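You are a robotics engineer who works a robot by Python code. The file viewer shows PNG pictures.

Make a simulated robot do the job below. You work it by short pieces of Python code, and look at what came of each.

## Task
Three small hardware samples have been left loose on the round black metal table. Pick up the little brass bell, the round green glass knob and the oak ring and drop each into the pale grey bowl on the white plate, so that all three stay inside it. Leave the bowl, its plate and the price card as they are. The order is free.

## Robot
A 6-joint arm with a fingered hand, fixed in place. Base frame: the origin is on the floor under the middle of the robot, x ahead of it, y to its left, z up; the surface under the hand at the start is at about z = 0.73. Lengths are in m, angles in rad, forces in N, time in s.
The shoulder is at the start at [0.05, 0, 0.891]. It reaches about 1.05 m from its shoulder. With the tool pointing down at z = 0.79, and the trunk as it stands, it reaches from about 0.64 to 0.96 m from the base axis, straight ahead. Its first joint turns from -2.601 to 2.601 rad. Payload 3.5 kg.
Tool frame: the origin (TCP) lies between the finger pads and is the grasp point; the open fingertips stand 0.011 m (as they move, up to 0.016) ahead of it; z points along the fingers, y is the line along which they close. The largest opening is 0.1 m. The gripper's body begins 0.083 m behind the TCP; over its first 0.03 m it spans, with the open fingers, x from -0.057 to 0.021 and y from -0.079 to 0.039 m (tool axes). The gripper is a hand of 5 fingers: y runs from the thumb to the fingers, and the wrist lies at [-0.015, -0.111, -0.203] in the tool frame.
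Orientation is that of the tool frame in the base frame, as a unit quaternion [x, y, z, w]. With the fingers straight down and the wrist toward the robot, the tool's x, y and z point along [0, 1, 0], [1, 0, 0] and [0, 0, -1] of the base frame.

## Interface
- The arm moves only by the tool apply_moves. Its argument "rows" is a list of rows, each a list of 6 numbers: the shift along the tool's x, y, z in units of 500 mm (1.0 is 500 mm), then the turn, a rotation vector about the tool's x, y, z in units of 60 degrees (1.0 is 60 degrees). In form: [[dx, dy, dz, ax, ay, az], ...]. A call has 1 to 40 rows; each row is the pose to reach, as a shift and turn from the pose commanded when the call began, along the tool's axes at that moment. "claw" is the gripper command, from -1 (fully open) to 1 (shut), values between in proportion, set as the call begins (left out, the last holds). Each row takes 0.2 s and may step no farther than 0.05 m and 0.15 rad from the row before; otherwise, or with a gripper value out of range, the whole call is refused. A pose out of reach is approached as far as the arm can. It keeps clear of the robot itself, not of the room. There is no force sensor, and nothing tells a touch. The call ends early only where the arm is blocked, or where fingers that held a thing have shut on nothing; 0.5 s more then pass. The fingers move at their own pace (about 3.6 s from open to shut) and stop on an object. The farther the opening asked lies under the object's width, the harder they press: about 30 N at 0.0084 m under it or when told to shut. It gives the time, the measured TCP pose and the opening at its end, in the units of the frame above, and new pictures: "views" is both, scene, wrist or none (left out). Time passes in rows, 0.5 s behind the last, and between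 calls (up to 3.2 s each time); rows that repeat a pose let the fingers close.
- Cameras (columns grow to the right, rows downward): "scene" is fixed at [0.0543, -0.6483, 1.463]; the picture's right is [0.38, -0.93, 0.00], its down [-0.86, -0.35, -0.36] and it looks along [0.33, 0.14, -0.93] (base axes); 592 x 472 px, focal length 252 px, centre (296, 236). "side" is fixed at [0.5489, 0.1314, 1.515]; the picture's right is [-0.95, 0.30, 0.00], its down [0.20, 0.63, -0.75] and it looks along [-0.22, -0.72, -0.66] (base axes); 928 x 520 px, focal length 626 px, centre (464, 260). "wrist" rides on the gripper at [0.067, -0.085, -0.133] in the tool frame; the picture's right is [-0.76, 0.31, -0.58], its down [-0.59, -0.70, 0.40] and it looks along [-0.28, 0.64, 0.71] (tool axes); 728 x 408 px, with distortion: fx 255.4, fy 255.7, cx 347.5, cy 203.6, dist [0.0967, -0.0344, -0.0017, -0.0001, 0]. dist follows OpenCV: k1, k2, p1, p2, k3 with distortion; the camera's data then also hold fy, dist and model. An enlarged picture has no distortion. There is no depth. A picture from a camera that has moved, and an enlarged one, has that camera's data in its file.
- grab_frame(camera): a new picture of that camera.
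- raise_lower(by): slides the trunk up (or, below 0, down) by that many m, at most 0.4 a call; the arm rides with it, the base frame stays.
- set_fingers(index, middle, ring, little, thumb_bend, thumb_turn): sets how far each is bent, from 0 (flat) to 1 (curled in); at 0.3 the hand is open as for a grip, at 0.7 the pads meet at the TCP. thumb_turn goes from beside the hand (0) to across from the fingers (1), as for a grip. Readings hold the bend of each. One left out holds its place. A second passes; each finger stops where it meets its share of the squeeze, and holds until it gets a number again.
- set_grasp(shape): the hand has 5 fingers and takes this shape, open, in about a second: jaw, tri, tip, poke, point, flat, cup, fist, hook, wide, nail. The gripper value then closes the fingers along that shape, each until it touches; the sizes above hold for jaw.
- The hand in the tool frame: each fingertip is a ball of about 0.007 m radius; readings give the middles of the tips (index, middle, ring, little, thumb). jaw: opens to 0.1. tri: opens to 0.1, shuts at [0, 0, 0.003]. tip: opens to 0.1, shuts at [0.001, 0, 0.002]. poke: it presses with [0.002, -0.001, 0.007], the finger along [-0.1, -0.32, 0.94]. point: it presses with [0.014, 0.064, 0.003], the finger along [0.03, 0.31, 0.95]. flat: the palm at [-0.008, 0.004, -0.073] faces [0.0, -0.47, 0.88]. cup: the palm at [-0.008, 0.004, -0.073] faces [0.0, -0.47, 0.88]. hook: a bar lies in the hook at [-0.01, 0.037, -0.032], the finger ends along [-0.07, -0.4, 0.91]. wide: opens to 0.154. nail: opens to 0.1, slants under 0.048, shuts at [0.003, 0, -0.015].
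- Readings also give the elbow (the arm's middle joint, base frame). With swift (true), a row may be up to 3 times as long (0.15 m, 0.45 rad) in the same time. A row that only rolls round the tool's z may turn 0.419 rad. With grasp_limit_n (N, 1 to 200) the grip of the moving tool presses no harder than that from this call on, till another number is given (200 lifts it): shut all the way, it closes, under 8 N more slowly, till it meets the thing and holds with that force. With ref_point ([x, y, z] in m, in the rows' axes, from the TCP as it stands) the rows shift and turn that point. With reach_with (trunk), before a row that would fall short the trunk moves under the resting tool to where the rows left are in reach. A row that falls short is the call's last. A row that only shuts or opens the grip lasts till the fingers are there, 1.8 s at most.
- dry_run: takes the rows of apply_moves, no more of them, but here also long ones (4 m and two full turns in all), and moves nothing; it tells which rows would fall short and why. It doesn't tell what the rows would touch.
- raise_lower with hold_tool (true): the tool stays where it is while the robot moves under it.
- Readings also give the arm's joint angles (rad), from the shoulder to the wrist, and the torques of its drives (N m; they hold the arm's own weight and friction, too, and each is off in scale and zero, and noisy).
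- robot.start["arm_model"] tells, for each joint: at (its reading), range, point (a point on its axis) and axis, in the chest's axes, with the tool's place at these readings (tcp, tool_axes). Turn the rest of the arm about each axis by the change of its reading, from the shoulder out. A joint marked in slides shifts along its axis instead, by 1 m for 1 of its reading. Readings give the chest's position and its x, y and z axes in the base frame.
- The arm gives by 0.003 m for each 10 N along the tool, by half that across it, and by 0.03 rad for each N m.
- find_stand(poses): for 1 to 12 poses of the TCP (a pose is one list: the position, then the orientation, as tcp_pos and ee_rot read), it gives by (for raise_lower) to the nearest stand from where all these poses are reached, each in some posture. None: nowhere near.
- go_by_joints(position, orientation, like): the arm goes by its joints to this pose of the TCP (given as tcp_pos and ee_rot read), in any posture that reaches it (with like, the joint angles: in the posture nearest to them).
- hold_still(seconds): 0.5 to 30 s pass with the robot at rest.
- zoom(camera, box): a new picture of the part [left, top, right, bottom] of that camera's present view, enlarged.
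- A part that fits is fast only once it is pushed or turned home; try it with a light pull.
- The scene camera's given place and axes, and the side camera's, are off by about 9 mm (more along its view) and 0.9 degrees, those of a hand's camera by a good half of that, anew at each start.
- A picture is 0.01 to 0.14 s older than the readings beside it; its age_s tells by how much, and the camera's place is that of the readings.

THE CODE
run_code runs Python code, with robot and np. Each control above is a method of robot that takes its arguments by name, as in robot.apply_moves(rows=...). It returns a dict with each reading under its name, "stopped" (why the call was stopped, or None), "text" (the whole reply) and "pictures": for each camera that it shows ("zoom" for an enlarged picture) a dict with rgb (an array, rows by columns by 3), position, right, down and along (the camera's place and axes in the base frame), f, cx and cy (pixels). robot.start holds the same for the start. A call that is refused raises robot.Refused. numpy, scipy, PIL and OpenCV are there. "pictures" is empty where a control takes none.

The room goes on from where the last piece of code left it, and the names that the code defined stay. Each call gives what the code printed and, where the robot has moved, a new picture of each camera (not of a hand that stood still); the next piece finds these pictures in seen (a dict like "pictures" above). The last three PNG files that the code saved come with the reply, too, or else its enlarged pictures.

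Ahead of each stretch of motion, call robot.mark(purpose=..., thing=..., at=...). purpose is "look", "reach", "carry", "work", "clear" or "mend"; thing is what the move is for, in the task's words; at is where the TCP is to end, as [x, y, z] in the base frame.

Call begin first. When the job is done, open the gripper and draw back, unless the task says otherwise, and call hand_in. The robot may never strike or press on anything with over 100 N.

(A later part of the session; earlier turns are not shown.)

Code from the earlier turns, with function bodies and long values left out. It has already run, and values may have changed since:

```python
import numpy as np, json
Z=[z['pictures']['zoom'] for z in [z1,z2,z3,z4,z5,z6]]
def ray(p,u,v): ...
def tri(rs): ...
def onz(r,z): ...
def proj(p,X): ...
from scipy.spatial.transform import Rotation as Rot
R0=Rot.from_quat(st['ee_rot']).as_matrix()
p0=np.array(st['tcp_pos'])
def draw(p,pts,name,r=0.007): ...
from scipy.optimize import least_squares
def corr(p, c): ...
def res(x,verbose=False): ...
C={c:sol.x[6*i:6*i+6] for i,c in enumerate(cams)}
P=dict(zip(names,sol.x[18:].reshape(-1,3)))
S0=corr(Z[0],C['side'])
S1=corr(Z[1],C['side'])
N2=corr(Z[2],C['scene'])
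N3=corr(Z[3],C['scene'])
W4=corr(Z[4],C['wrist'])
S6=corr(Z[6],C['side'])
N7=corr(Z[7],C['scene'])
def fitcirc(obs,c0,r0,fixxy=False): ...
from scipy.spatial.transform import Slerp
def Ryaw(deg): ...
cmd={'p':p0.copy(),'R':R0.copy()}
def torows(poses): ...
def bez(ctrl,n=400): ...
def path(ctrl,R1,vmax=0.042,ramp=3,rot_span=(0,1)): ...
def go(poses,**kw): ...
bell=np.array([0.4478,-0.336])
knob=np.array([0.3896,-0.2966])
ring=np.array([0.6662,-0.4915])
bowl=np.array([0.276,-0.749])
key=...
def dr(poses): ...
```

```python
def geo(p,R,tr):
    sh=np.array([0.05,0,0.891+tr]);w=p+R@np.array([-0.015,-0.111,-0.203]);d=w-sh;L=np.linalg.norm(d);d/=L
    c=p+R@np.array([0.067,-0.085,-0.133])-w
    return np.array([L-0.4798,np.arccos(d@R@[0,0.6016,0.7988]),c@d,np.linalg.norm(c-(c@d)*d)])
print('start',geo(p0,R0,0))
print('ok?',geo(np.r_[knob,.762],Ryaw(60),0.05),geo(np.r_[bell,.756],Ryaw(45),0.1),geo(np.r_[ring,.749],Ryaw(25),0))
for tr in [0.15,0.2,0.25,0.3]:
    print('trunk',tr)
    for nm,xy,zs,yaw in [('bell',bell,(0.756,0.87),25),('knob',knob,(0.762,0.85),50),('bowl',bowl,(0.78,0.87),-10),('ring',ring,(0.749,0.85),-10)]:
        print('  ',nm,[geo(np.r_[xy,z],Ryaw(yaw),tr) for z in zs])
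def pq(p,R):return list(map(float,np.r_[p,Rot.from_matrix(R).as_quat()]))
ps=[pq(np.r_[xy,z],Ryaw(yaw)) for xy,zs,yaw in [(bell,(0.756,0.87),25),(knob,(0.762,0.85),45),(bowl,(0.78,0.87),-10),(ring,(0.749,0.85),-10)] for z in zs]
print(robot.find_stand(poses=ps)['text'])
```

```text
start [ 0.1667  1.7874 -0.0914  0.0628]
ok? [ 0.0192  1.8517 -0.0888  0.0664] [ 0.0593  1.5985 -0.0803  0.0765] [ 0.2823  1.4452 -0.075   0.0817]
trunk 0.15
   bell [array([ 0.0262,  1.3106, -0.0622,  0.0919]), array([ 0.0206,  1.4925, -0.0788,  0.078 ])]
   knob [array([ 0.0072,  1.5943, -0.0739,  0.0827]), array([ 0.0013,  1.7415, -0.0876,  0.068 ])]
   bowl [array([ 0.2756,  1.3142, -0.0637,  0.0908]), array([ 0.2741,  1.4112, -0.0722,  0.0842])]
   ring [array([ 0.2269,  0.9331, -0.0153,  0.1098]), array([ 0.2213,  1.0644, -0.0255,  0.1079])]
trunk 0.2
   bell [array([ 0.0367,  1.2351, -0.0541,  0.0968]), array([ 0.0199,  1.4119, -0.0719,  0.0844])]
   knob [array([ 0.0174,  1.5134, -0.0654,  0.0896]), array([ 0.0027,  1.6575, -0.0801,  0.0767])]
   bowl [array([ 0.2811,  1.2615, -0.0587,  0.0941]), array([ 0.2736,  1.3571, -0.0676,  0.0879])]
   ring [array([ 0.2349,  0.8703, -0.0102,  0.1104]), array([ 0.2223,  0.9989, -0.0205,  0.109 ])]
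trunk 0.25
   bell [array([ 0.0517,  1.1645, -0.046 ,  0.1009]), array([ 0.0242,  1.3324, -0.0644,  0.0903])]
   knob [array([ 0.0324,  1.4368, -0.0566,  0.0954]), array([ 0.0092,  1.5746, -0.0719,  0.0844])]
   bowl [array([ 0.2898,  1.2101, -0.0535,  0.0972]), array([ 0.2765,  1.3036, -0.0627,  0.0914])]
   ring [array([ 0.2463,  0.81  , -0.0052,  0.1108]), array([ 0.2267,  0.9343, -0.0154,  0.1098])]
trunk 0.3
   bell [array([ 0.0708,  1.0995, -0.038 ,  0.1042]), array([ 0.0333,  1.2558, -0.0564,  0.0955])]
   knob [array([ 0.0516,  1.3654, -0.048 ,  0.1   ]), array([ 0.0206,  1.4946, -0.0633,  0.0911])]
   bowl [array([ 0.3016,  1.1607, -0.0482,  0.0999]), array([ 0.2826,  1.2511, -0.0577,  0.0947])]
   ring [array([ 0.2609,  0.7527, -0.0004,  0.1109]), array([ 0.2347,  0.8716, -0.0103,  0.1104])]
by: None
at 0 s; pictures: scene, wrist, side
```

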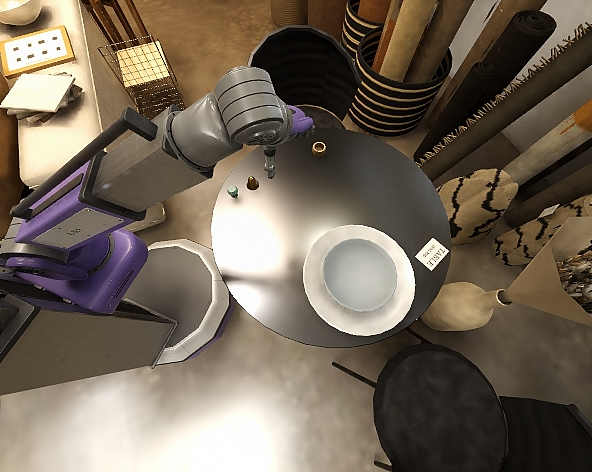

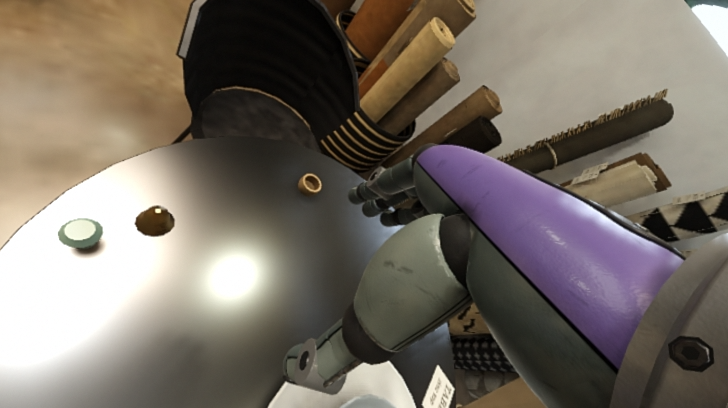

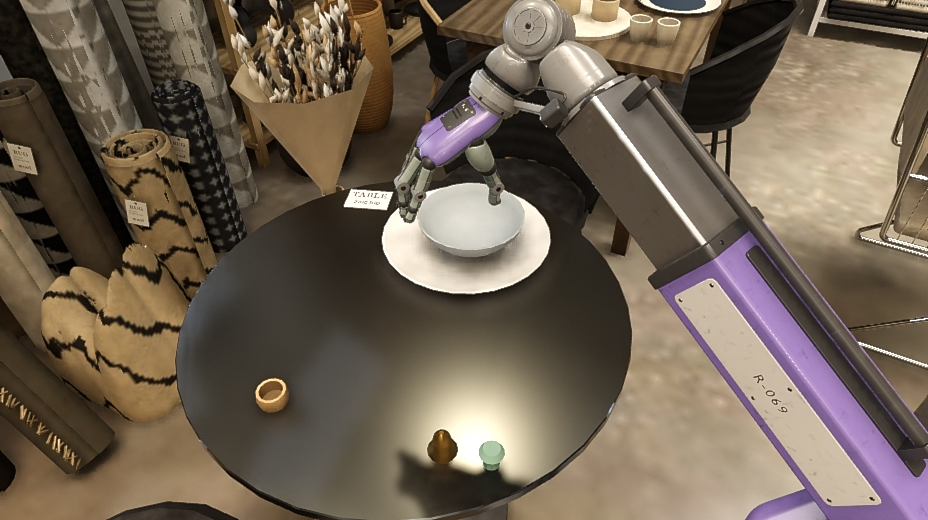

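```python
def fs(L):return robot.find_stand(poses=[pq(np.r_[xy,z],Ryaw(yaw)) for xy,z,yaw in L])['text']
for nm,xy,zs,yaws in [('bell',bell,(0.756,0.83,0.87),(25,35)),('knob',knob,(0.762,0.82,0.85),(45,55)),('bowl',bowl,(0.78,0.87),(-10,0)),('ring',ring,(0.749,0.85),(-10,))]:
    for yaw in yaws:
        print(nm,yaw,[fs([(xy,z,yaw)]) for z in zs])
print(fs([(bell,.756,30),(bell,.83,30),(knob,.762,52),(knob,.82,52),(bowl,.78,-10),(bowl,.87,-10),(ring,.749,-10),(ring,.83,-10)]))
```

```text
bell 25 ['by: 0.1', 'by: 0.1', 'by: 0.2']
bell 35 ['by: 0.1', 'by: 0.2', 'by: 0.2']
knob 45 ['by: 0.2', 'by: 0.3', 'by: 0.3']
knob 55 ['by: 0.1', 'by: 0.2', 'by: 0.2']
bowl -10 ['by: 0.0', 'by: 0.1']
bowl 0 ['by: 0.1', 'by: 0.2']
ring -10 ['by: 0.0', 'by: 0.1']
by: 0.2
at 0 s; pictures: scene, wrist, side
```

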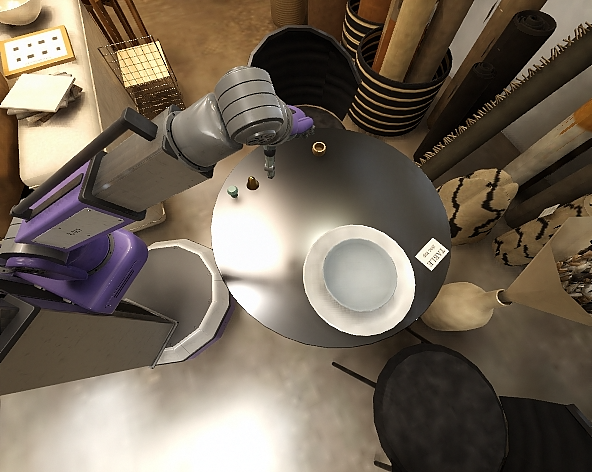

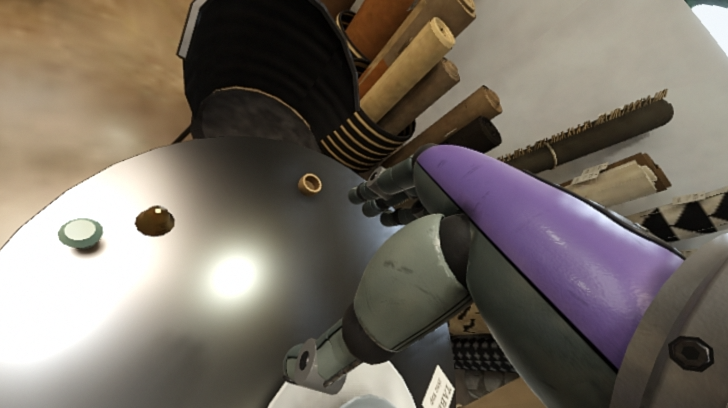

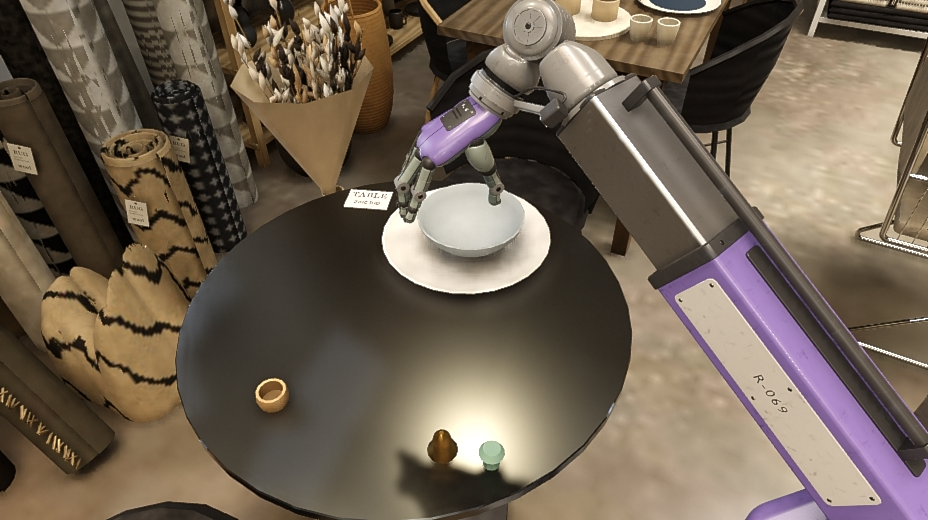

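```python
robot.mark(purpose='reach',thing='little brass bell',at=[0.448,-0.336,0.756])
r=robot.raise_lower(by=0.25,hold_tool=True);print(r['text'])
r=robot.set_grasp(shape='tri');print(r['text'])
key=[(np.r_[bell,0.83],Ryaw(30)),(np.r_[bell,0.756],Ryaw(30)),(np.r_[bell,0.85],Ryaw(30)),(np.r_[bowl,0.86],Ryaw(0)),(np.r_[bowl,0.78],Ryaw(0)),(np.r_[bowl,0.86],Ryaw(0)),
 (np.r_[knob,0.83],Ryaw(54)),(np.r_[knob,0.762],Ryaw(54)),(np.r_[knob,0.83],Ryaw(54)),(np.r_[bowl,0.86],Ryaw(0)),(np.r_[ring,0.83],Ryaw(0)),(np.r_[ring,0.749],Ryaw(0))]
print(robot.dry_run(rows=torows(key))['text'])
```

```text
clock: 4.3
tcp_pos: [0.3864, -0.4839, 1.0311]
ee_rot: [0.707, 0.707, 0.001, -0.001]
width: 0.0997
shape: jaw
bend: [0.3, 0.3, 0.3, 0.3, 0.3, 0.98]
fingertips: [[0.0057, 0.0543, -0.0002], [-0.0105, 0.0573, 0.0041], [-0.0283, 0.0571, 0.0], [-0.0423, 0.0536, -0.0207], [-0.0002, -0.0575, 0.0027]]
joint angles: [1.147, 1.74, 0.0, 0.075, 0.585, -1.463, -1.127]
joint torques: [0.57, 23.0, -0.38, 6.29, 1.03, 0.29, -0.01]
elbow: [0.2329, -0.4089, 1.2168]
trunk travel left (down, up): [-0.636, 0.074]
chest position: [0.001, -0.0002, 1.1406]
chest axes: [[1.0, 0.0, 0.0], [0.0, 1.0, 0.0005], [0.0, -0.0005, 1.0]]
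clock: 5.2
tcp_pos: [0.3864, -0.484, 1.0315]
ee_rot: [0.707, 0.707, 0.001, -0.001]
width: 0.0996
shape: tri
bend: [0.31, 0.3, 0.91, 0.91, 0.29, 0.98]
fingertips: [[0.0084, 0.0551, -0.0005], [-0.0092, 0.0576, 0.003], [-0.0245, -0.0148, -0.0359], [-0.0349, -0.0131, -0.0415], [-0.0002, -0.0575, 0.0027]]
joint angles: [1.147, 1.742, 0.0, 0.075, 0.585, -1.463, -1.127]
joint torques: [0.18, 22.93, -0.35, 5.63, 1.02, 0.37, -0.06]
elbow: [0.235, -0.4097, 1.2168]
trunk travel left (down, up): [-0.636, 0.074]
chest position: [0.001, -0.0002, 1.1407]
chest axes: [[1.0, 0.0, 0.0], [0.0, 1.0, 0.0005], [0.0, -0.0005, 1.0]]
every row is in reach
fingertips at the last pose, as now bent (base frame): [[0.72, -0.483, 0.749], [0.722, -0.5, 0.745], [0.651, -0.515, 0.785], [0.653, -0.526, 0.79], [0.607, -0.491, 0.746]]
at 5 s; pictures: scene, wrist, side
```

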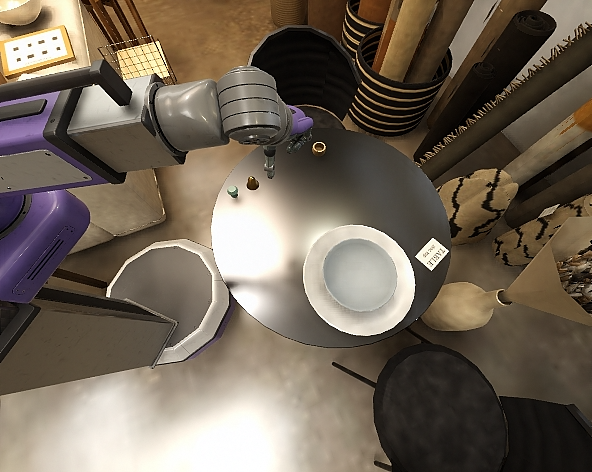

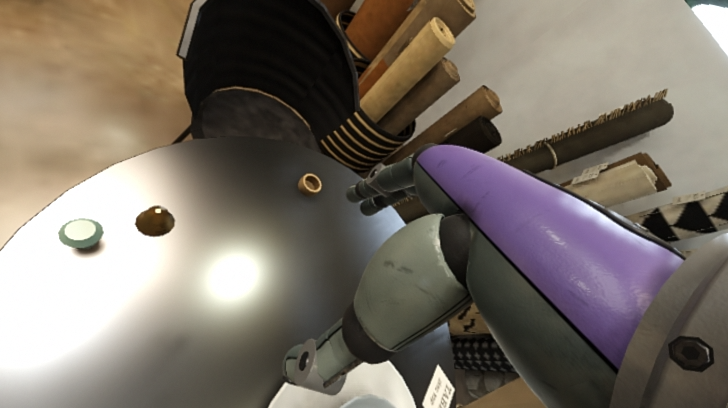

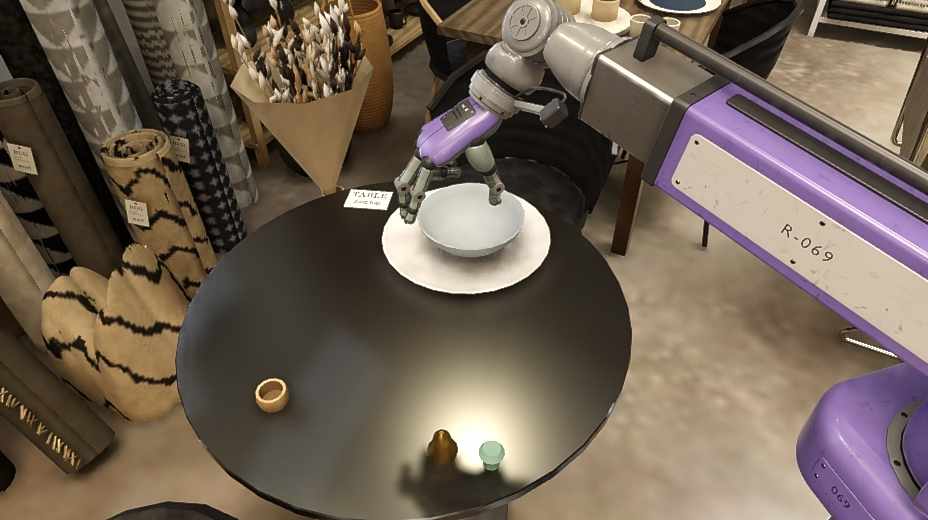

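```python
robot.mark(purpose='reach',thing='little brass bell',at=[0.448,-0.336,0.756])
ps=path([np.r_[bell,0.89],np.r_[bell,0.805]],Ryaw(30))
t=dr(ps);print(len(ps),t)
assert 'every row' in t
r=go(ps,claw=-0.3,views='wrist');print(r['fingertips'])
def check(r,pts,box=None,name='a.png',rad=0.003):
    w=r['pictures']['wrist']
    if box is None:
        u,v=proj(corr(w,C['wrist']),pts[0]);box=[int(max(0,u-110)),int(max(0,v-62)),int(min(728,u+110)),int(min(408,v+62))]
    z=corr(robot.zoom(camera='wrist',box=box)['pictures']['zoom'],C['wrist'])
    draw(z,pts,name,rad);return z
def circ(c,z,rad,n=16):return [np.array([c[0]+rad*np.cos(a),c[1]+rad*np.sin(a),z]) for a in np.linspace(0,2*np.pi,n,endpoint=False)]
zw=check(r,[np.r_[bell,0.7728]]+circ(bell,0.7305,0.022),rad=0.0005)
zk=check(r,[np.r_[knob,0.7675]]+circ(knob,0.7675,0.012),rad=0.0005,name='b.png')
```

```text
10 every row is in reach
t 7.8 stopped None tcp [0.4459, -0.336, 0.8043] err [-0.0019  0.     -0.0007] roterr [0.0027 0.0007 0.0018] width 0.0662
[[0.0086, 0.0406, 0.0041], [-0.0093, 0.0396, 0.0048], [-0.024, -0.0171, -0.0412], [-0.0329, -0.0161, -0.0484], [-0.0007, -0.0397, 0.0024]]
at 8 s; pictures: scene, wrist, side, a.png, b.png
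```

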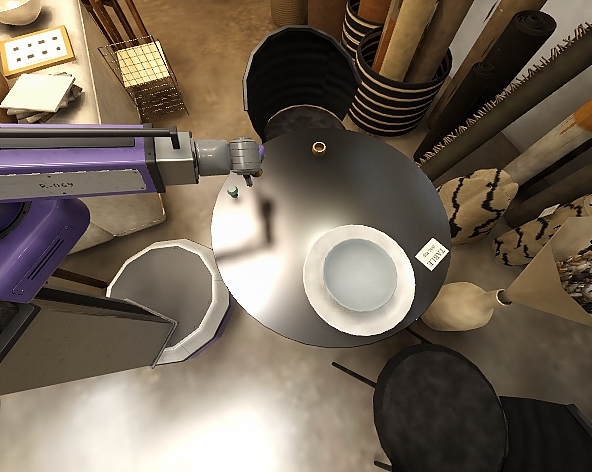

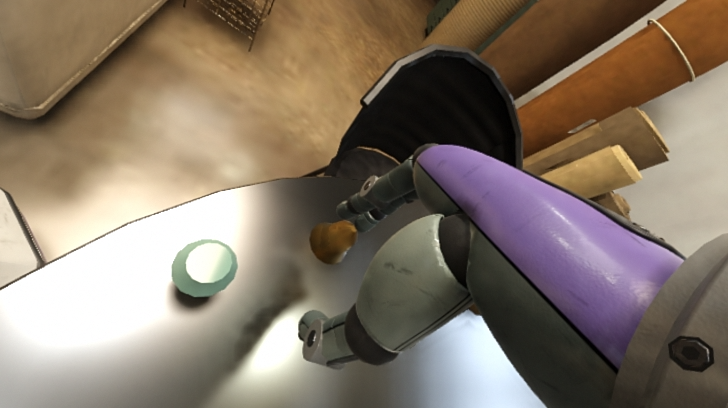

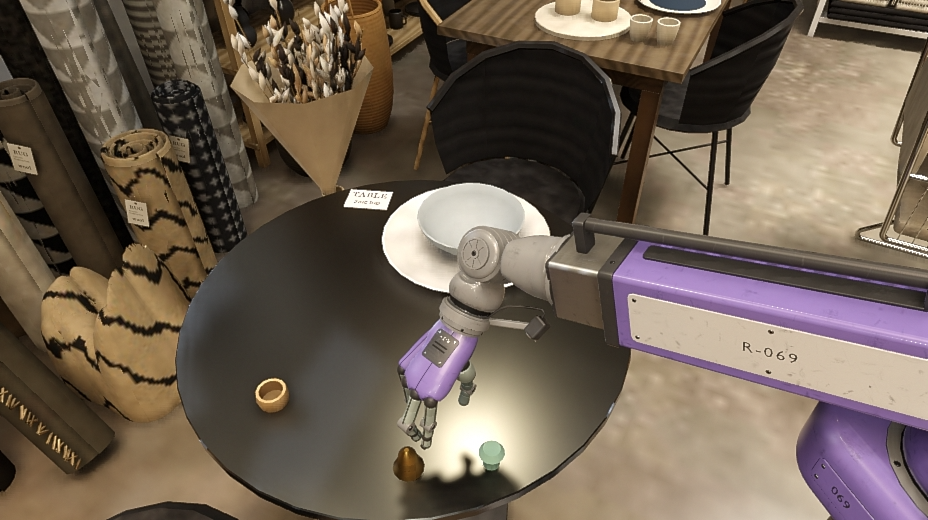

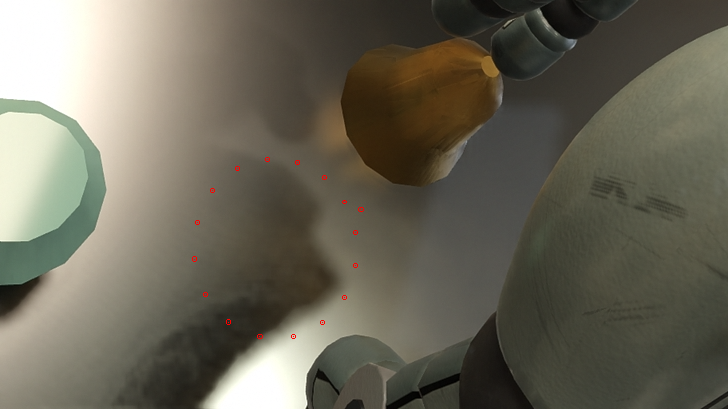

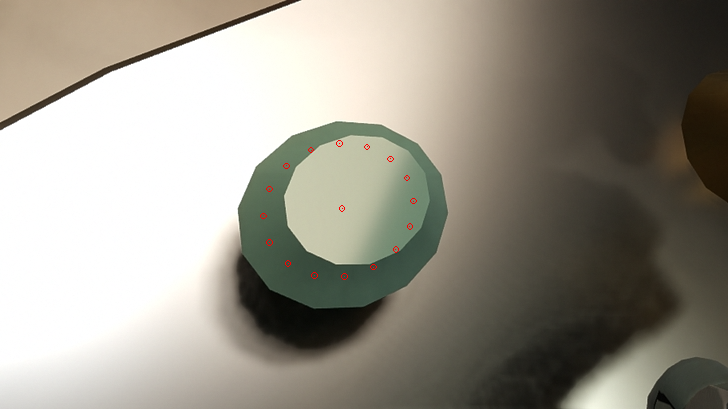

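```python
s1=corr(robot.zoom(camera='side',box=[380,410,520,490])['pictures']['zoom'],C['side'])
w1=corr(robot.zoom(camera='wrist',box=[270,200,400,280])['pictures']['zoom'],C['wrist'])
s2=corr(robot.zoom(camera='side',box=[230,365,320,425])['pictures']['zoom'],C['side'])
b2=onz(ray(zw,490,66),0.7728);print(b2)
print('knob by wrist',onz(ray(zk,357,200),0.7675))
Rm=Rot.from_quat(r['ee_rot']).as_matrix()
tp=[np.array(r['tcp_pos'])+Rm@np.array(t) for t in r['fingertips']]
draw(s1,[b2]+circ(b2,0.7305,0.022)+circ(knob,0.7675,0.012)+tp,'a.png',0.0005)
draw(w1,[b2]+circ(b2,0.7305,0.022),'b.png',0.0005)
draw(s2,circ(ring,0.7525,0.022),'c.png',0.0005)
print(w1['position'],zw['position'],r['pictures']['wrist']['position'],seen['wrist']['position'])
```

```text
[ 0.5024 -0.3242  0.7728]
knob by wrist [ 0.3924 -0.2964  0.7675]
[ 0.3476 -0.3195  0.9403] [ 0.3476 -0.3195  0.9403] [ 0.3418 -0.3203  0.939 ] [ 0.3418 -0.3203  0.939 ]
at 8 s; pictures: a.png, b.png, c.png
```

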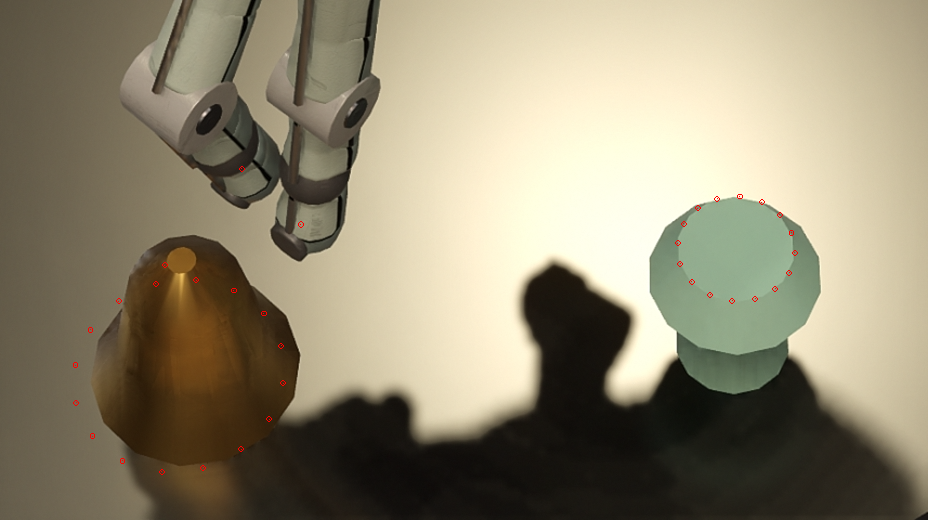

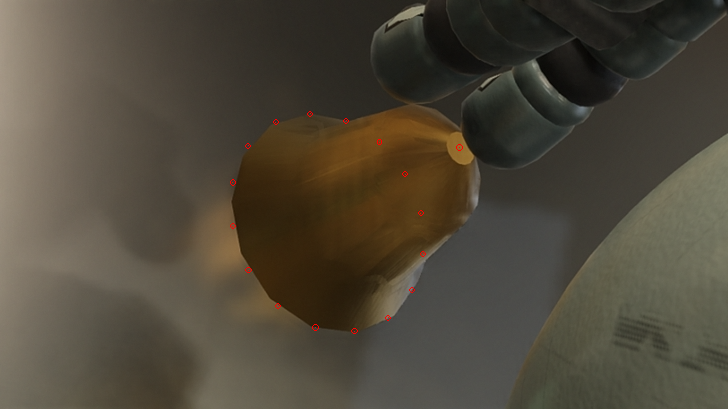

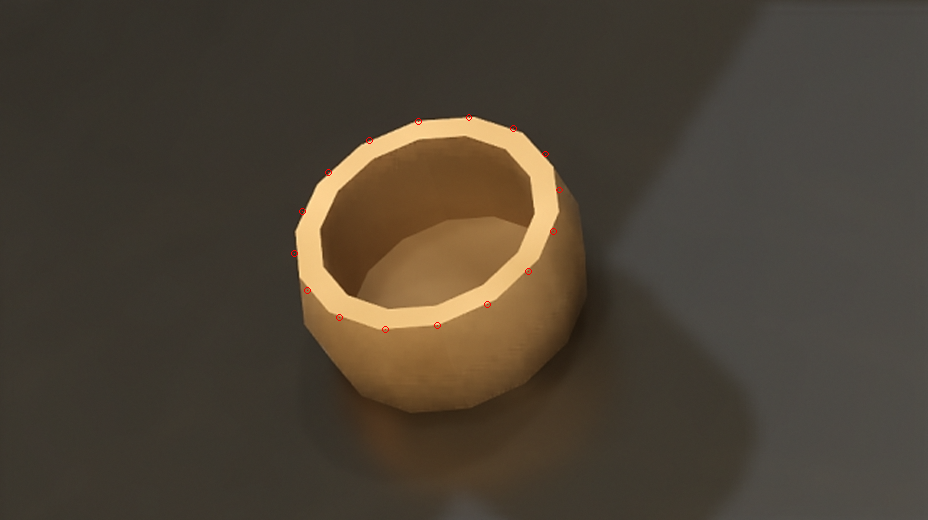

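```python
print(onz(ray(s1,181,260),0.7728))
bell=np.array([0.5015,-0.3243])
robot.mark(purpose='reach',thing='little brass bell',at=[0.5015,-0.3243,0.754])
ps=path([np.r_[bell,0.805],np.r_[bell,0.805],np.r_[bell,0.754]],Ryaw(24),vmax=0.018,ramp=2)
for p,R in ps:print(p, [round(float(np.linalg.norm((p+R@np.array(t))[:2]-bell)),3) for t in np.array(r['fingertips'])[[0,1,4]]])
t=dr(ps);print(len(ps),t)
assert 'every row' in t
r=go(ps,views='wrist');print(r['fingertips'])
zw=check(r,[np.r_[bell,0.7728]]+circ(bell,0.7305,0.022),rad=0.0005)
def sidez(X,name='b.png',h=45,cam='side',pts=()):
    p=corr(robot.start['pictures'][cam],C[cam]);u,v=proj(p,X);H,W=p['rgb'].shape[:2]
    z=corr(robot.zoom(camera=cam,box=[int(max(0,u-h*W/H)),int(max(0,v-h)),int(min(W,u+h*W/H)),int(min(H,v+h))])['pictures']['zoom'],C[cam])
    draw(z,pts,name,0.0005);return z
s1=sidez(np.r_[bell,0.76])
```

```text
[ 0.499  -0.3244  0.7728]
[ 0.4538 -0.3347  0.805 ] [0.024, 0.009, 0.087]
[ 0.4685 -0.3315  0.8048] [0.02, 0.007, 0.073]
[ 0.4857 -0.3277  0.8031] [0.028, 0.025, 0.055]
[ 0.4986 -0.3249  0.7926] [0.039, 0.038, 0.043]
[ 0.5013 -0.3244  0.7752] [0.041, 0.04, 0.04]
[ 0.5015 -0.3243  0.7602] [0.041, 0.041, 0.04]
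[ 0.5015 -0.3243  0.754 ] [0.042, 0.041, 0.04]
7 every row is in reach
t 9.6 stopped None tcp [0.5004, -0.3247, 0.7532] err [-0.0011 -0.0004 -0.0008] roterr [ 0.0078 -0.0027  0.0013] width 0.0662
[[0.0086, 0.0406, 0.0041], [-0.0093, 0.0396, 0.0048], [-0.024, -0.0171, -0.0412], [-0.0329, -0.0161, -0.0484], [-0.0007, -0.0397, 0.0024]]
at 10 s; pictures: scene, wrist, side, a.png, b.png
```

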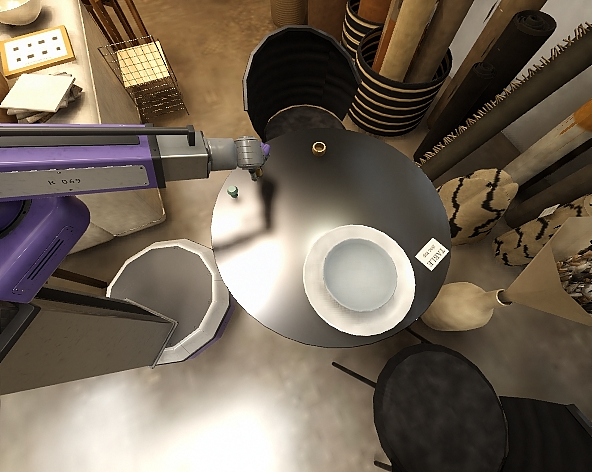

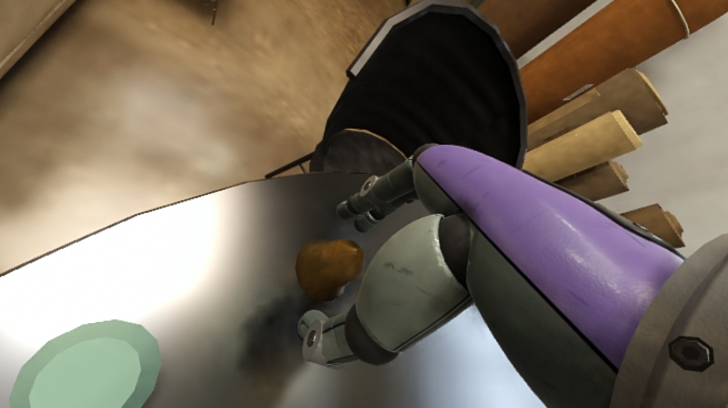

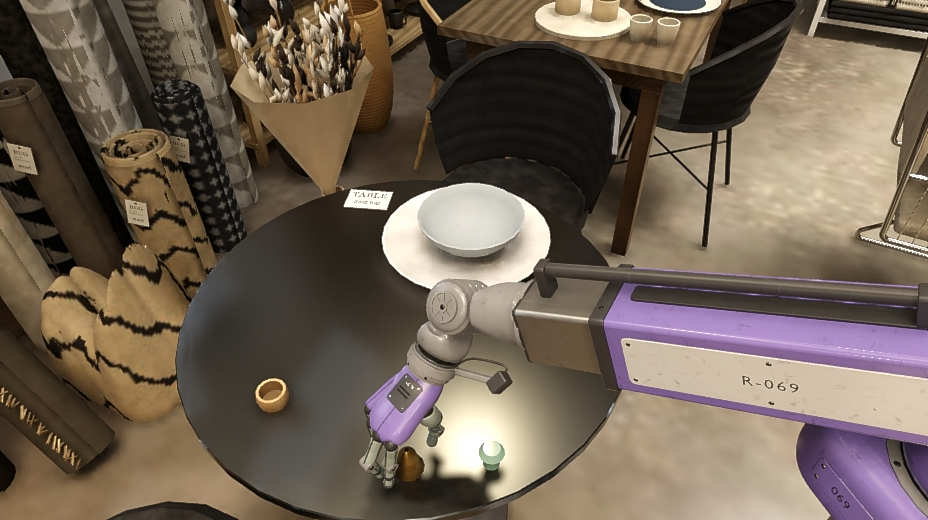

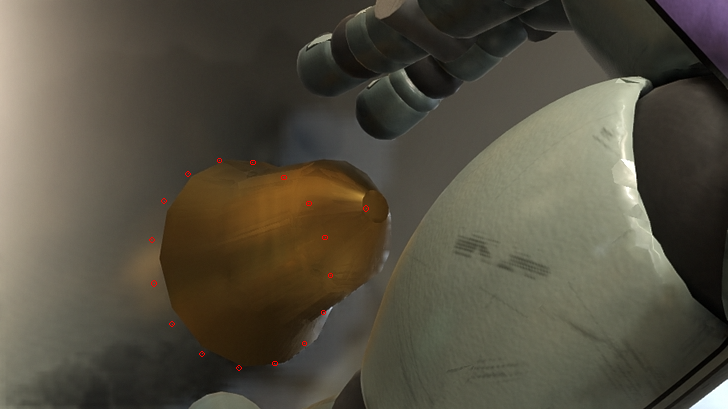

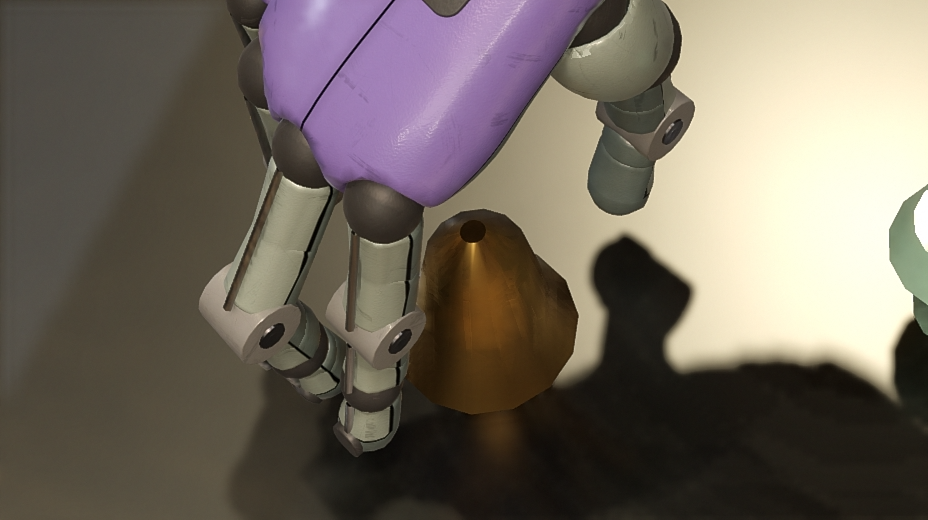

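```python
r=go([(cmd['p'],cmd['R'])],claw=1,grasp_limit_n=10,views='wrist');print(r['text'])
zw=check(r,[np.r_[bell,0.7728]]+circ(bell,0.7305,0.022),rad=0.0005)
s1=sidez(np.r_[bell,0.76])
```

```text
t 12.4 stopped None tcp [0.5004, -0.3247, 0.7534] err [-0.0011 -0.0004 -0.0006] roterr [ 0.0078 -0.0027  0.0013] width 0.0318
clock: 12.4
tcp_pos: [0.5004, -0.3247, 0.7534]
ee_rot: [0.545, 0.838, -0.004, -0.001]
width: 0.0318
shape: tri
bend: [0.59, 0.59, 0.97, 1.0, 0.55, 1.0]
fingertips: [[0.0089, 0.0189, 0.0037], [-0.0088, 0.02, 0.0037], [-0.0227, -0.0188, -0.0468], [-0.0321, -0.0188, -0.0568], [0.0003, -0.0298, 0.0029]]
joint angles: [0.82, 1.234, 0.0, 0.073, 0.682, -1.101, -1.518]
joint torques: [0.45, 20.9, -0.36, -10.41, 0.96, -0.01, -0.06]
elbow: [0.3397, -0.3127, 0.9924]
joints allow a turn about the tool's z of: [0.873, -1.92]
trunk travel left (down, up): [-0.636, 0.074]
chest position: [0.0013, 0.0001, 1.1407]
chest axes: [[1.0, 0.0, -0.0003], [0.0, 1.0, 0.0002], [0.0003, -0.0002, 1.0]]
at 12 s; pictures: scene, wrist, side, a.png, b.png
```

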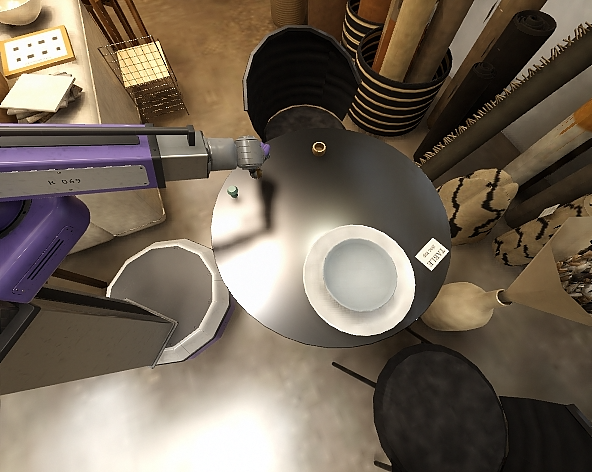

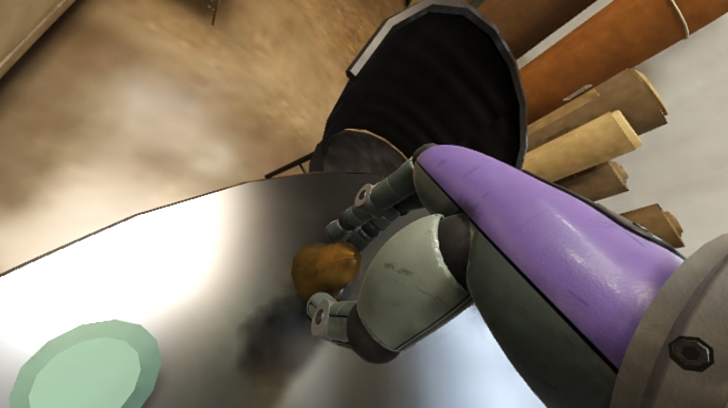

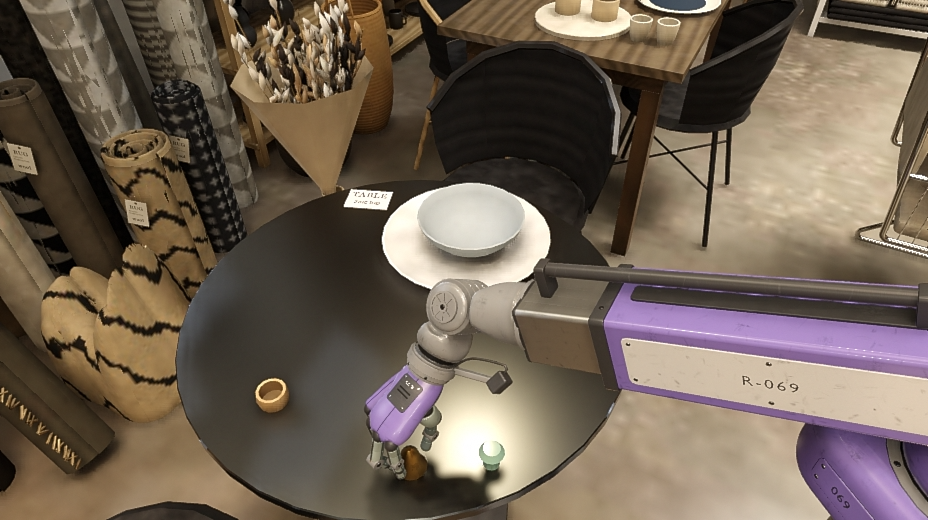

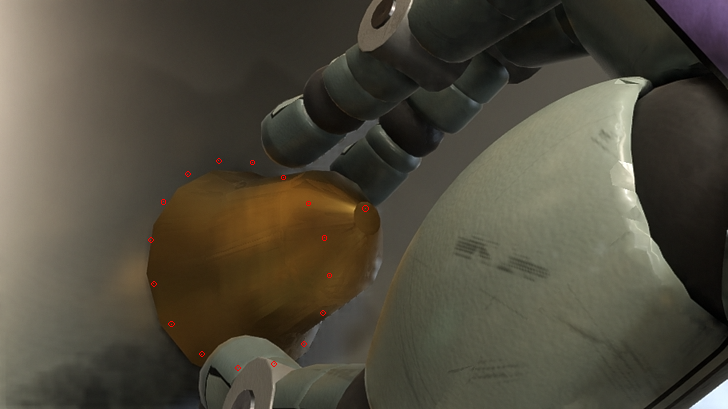

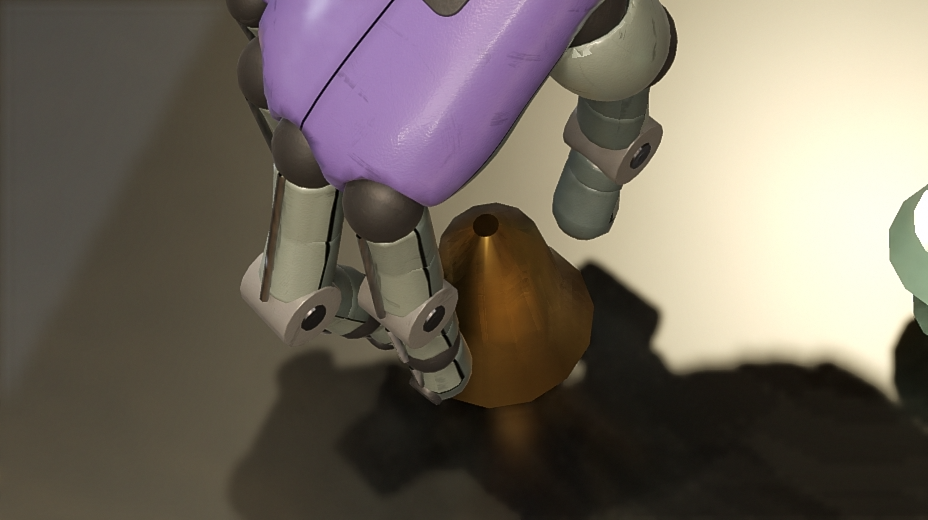

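```python
tb=np.array([0.279,-0.724])
robot.mark(purpose='carry',thing='little brass bell',at=[0.279,-0.724,0.782])
ps=path([np.r_[bell,0.78]],cmd['R'],vmax=0.012,ramp=2)
r=go(ps);print(r['fingertips'])
if r['width']>0.029 and not r['stopped']:
    ps=path([np.r_[bell+[-0.02,-0.04],0.85],np.r_[tb+[0.03,0.06],0.89],np.r_[tb,0.845]],Ryaw(0),vmax=0.04,ramp=4)
    print(np.array([np.r_[p,np.linalg.norm(p[:2]-bowl)] for p,R in ps]))
    t=dr(ps);print(len(ps),t)
    assert 'every row' in t
    r=go(ps,views='wrist');print(r['fingertips'])
s1=sidez(cmd['p'],h=60)
```

```text
t 13.7 stopped None tcp [0.5013, -0.3229, 0.779] err [-0.0002  0.0014 -0.001 ] roterr [ 0.0084 -0.0054  0.0013] width 0.0312
[[0.0089, 0.0189, 0.0037], [-0.0088, 0.02, 0.0037], [-0.0226, -0.0187, -0.0551], [-0.0324, -0.0166, -0.063], [0.0003, -0.0298, 0.0029]]
[[ 0.4996 -0.3279  0.7854  0.4768]
 [ 0.4939 -0.3387  0.7962  0.4646]
 [ 0.4831 -0.3583  0.8094  0.4422]
 [ 0.4671 -0.3871  0.8229  0.4093]
 [ 0.449  -0.4192  0.8341  0.3724]
 [ 0.4306 -0.4518  0.843   0.335 ]
 [ 0.412  -0.4848  0.8502  0.2972]
 [ 0.3933 -0.5179  0.8558  0.2591]
 [ 0.3745 -0.5513  0.8601  0.2209]
 [ 0.3556 -0.5847  0.8629  0.1825]
 [ 0.3368 -0.6183  0.864   0.1441]
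 [ 0.318  -0.6519  0.8631  0.1058]
 [ 0.3009 -0.683   0.8596  0.0706]
 [ 0.2888 -0.7053  0.8542  0.0455]
 [ 0.2816 -0.7188  0.8484  0.0307]
 [ 0.279  -0.724   0.845   0.0252]]
16 every row is in reach
t 18.0 stopped None tcp [0.2798, -0.7249, 0.8452] err [ 0.0008 -0.0009  0.0002] roterr [-0.0014  0.0014 -0.    ] width 0.0317
[[0.0088, 0.0195, 0.0042], [-0.0089, 0.0204, 0.0035], [-0.0226, -0.0187, -0.0551], [-0.0324, -0.0166, -0.063], [0.0003, -0.0298, 0.0029]]
at 18 s; pictures: scene, wrist, side, b.png
```

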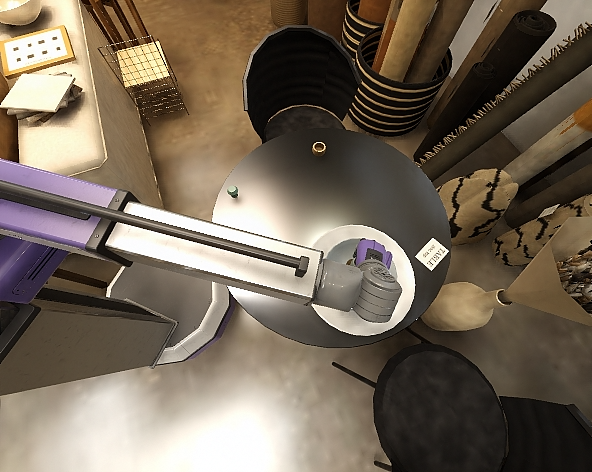

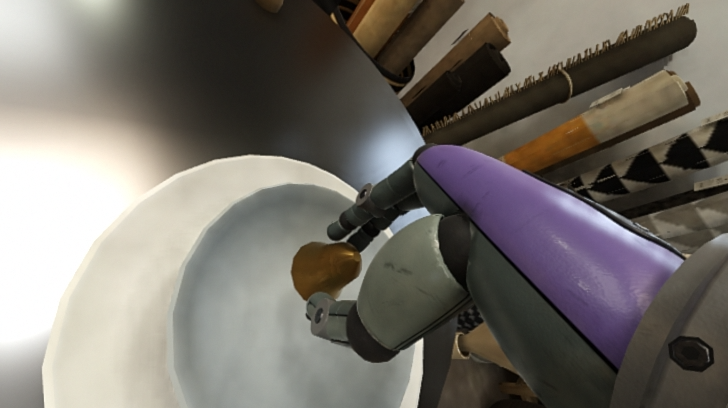

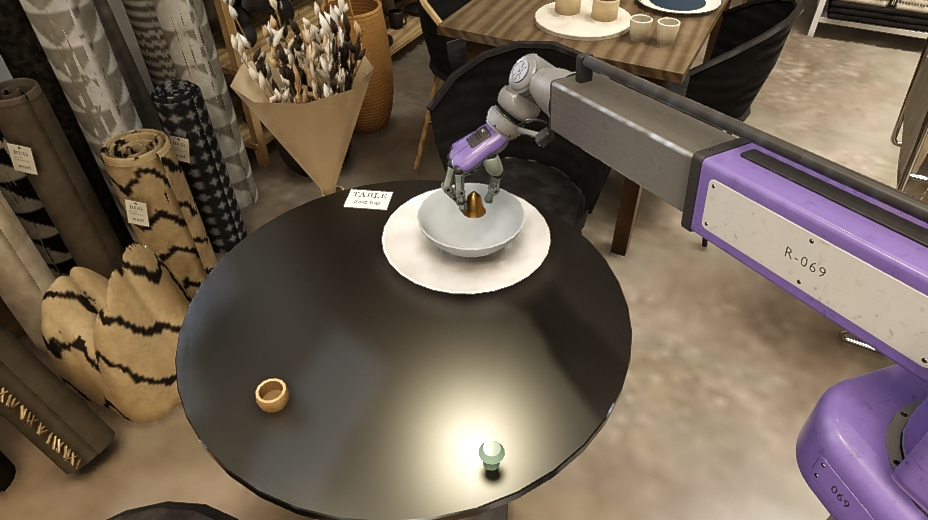

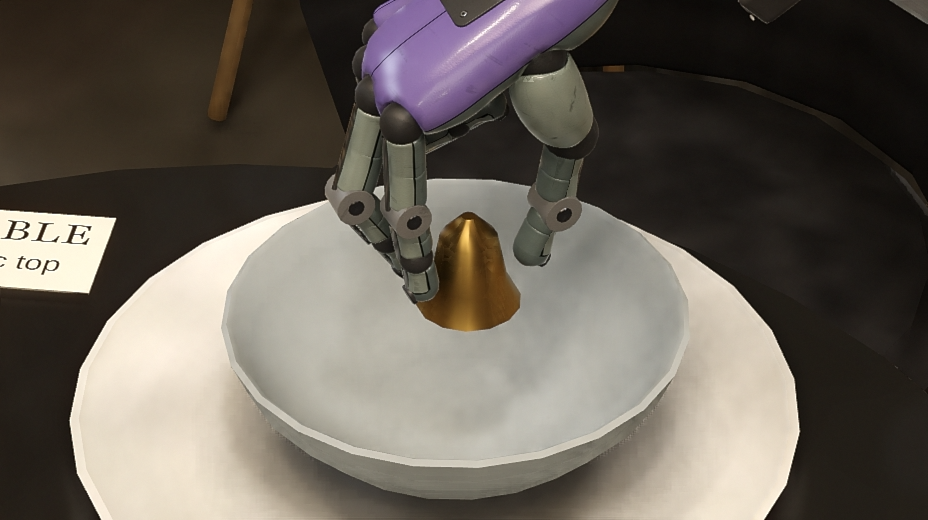

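```python
r=go(path([np.r_[tb,0.783]],cmd['R'],vmax=0.022,ramp=2))
robot.mark(purpose='clear',thing='little brass bell',at=[0.279,-0.724,0.783])
r=go([(cmd['p'],cmd['R'])],claw=-0.3,views='wrist');print(r['fingertips'])
s1=sidez(cmd['p'],h=60,name='a.png')
s2=sidez(np.r_[knob,0.76],pts=circ(knob,0.7675,0.012))
```

```text
t 19.3 stopped None tcp [0.2792, -0.723, 0.7837] err [0.0002 0.001  0.0007] roterr [-0.0014  0.0014 -0.    ] width 0.0317
t 21.1 stopped None tcp [0.2795, -0.7228, 0.7838] err [0.0005 0.0012 0.0008] roterr [-0.0014  0.0014 -0.    ] width 0.068
[[0.0085, 0.039, 0.0047], [-0.009, 0.0388, 0.0042], [-0.024, -0.0164, -0.0408], [-0.0327, -0.0167, -0.0507], [-0.0007, -0.0414, 0.0031]]
at 21 s; pictures: scene, wrist, side, a.png, b.png
```

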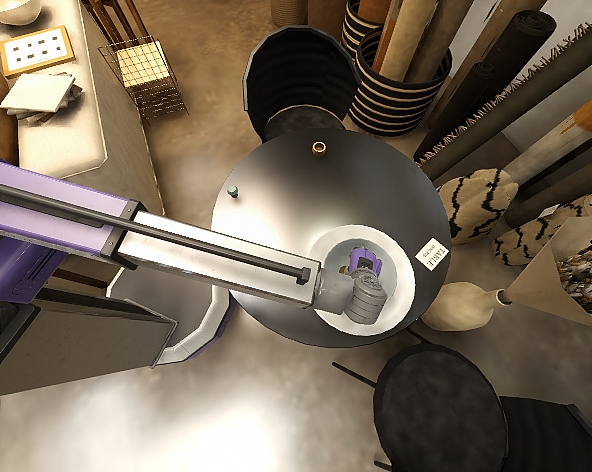

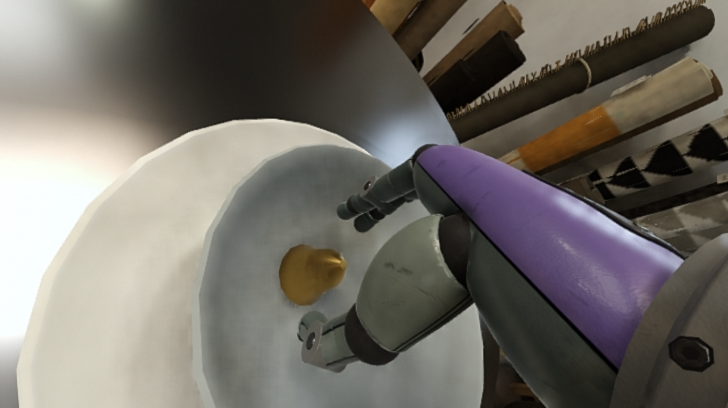

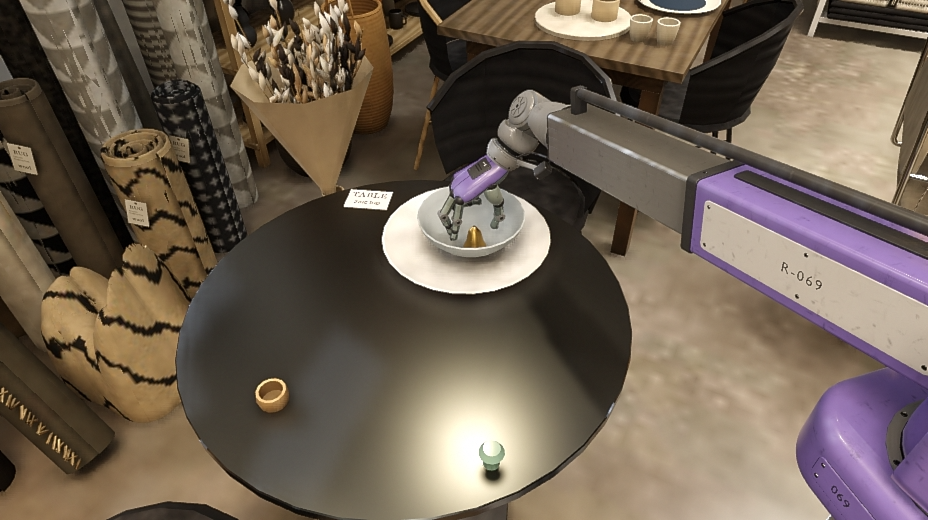

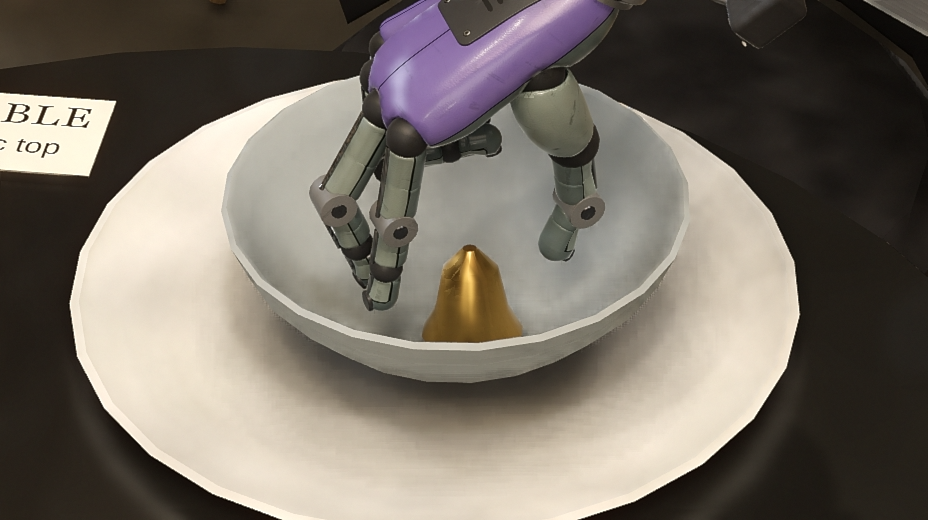

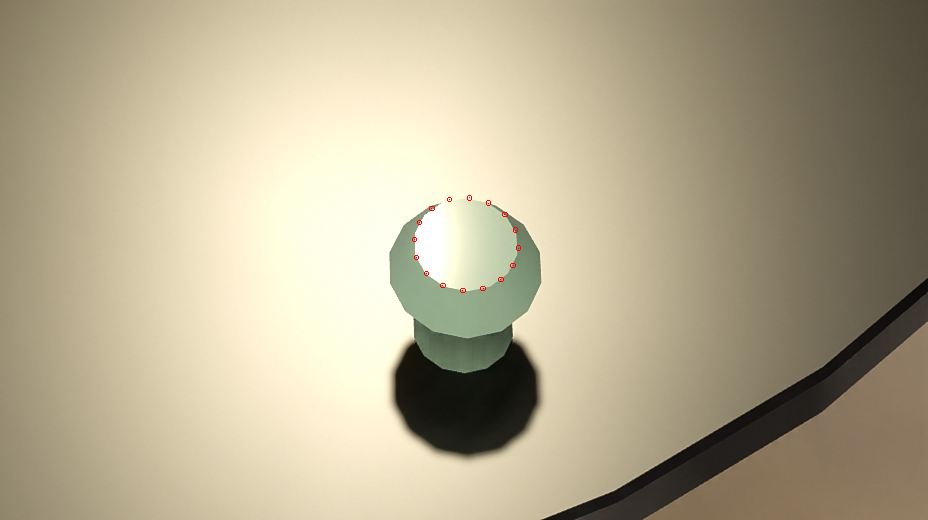

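```python
print('bell top in bowl',tri([ray(s1,470,247),ray(corr(r['pictures']['wrist'],C['wrist']),342,264)]))
knob=np.array([0.3915,-0.2968])
Rk=Ryaw(54);gk=knob+0.002*Rk[:2,1]
ps=path([np.r_[tb,0.89],np.r_[tb,0.88],np.r_[gk+[-0.01,-0.05],0.86],np.r_[gk,0.80]],Rk,vmax=0.044,ramp=3,rot_span=(0.1,0.95))
for p,R in ps:print(p,round(np.linalg.norm(p[:2]-bowl),3),geo(p,R,0.25))
t=dr(ps);print(len(ps),t)
assert 'every row' in t
robot.mark(purpose='reach',thing='round green glass knob',at=[float(gk[0]),float(gk[1]),0.756])
r=go(ps,views='wrist')
zk=check(r,[np.r_[knob,0.7675]]+circ(knob,0.7675,0.012),rad=0.0005,name='a.png')
s2=sidez(np.r_[knob,0.77],pts=circ([0.3896,-0.2966],0.7675,0.012))
```

```text
bell top in bowl (array([ 0.2768, -0.7245,  0.7893]), [array([ 0.0004, -0.0006,  0.0006]), array([-0.0004,  0.0006, -0.0006])])
[ 0.279  -0.724   0.7926] 0.025 [ 0.2825  1.3228 -0.0621  0.0919]
[ 0.2793 -0.723   0.816 ] 0.026 [ 0.2775  1.3463 -0.0646  0.0902]
[ 0.2832 -0.7087  0.849 ] 0.041 [ 0.2621  1.3883 -0.0685  0.0872]
[ 0.2932 -0.672   0.8637] 0.079 [ 0.2337  1.4274 -0.0713  0.085 ]
[ 0.304  -0.6323  0.8668] 0.12 [ 0.2064  1.4623 -0.0731  0.0834]
[ 0.3147 -0.5925  0.866 ] 0.161 [ 0.1813  1.4985 -0.0745  0.0822]
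[ 0.3255 -0.5527  0.8632] 0.202 [ 0.158   1.5346 -0.0753  0.0814]
[ 0.3361 -0.513   0.8591] 0.244 [ 0.1361  1.5675 -0.0755  0.0812]
[ 0.3467 -0.4735  0.8538] 0.284 [ 0.1152  1.5943 -0.075   0.0817]
[ 0.3572 -0.4341  0.8474] 0.325 [ 0.0949  1.612  -0.0739  0.0827]
[ 0.3676 -0.3949  0.8395] 0.366 [ 0.0753  1.6175 -0.0722  0.0842]
[ 0.3777 -0.3561  0.8297] 0.406 [ 0.0564  1.6078 -0.07    0.086 ]
[ 0.3863 -0.3221  0.8176] 0.441 [ 0.0407  1.5825 -0.0674  0.088 ]
[ 0.3912 -0.3021  0.8064] 0.461 [ 0.031   1.5475 -0.0651  0.0898]
[ 0.3927 -0.2952  0.8   ] 0.469 [ 0.0281  1.5295 -0.0638  0.0907]
15 every row is in reach
t 25.2 stopped None tcp [0.3922, -0.2968, 0.7998] err [-0.0005 -0.0016 -0.0002] roterr [-0.0013  0.0025  0.0019] width 0.0681
at 25 s; pictures: scene, wrist, side, a.png, b.png
```

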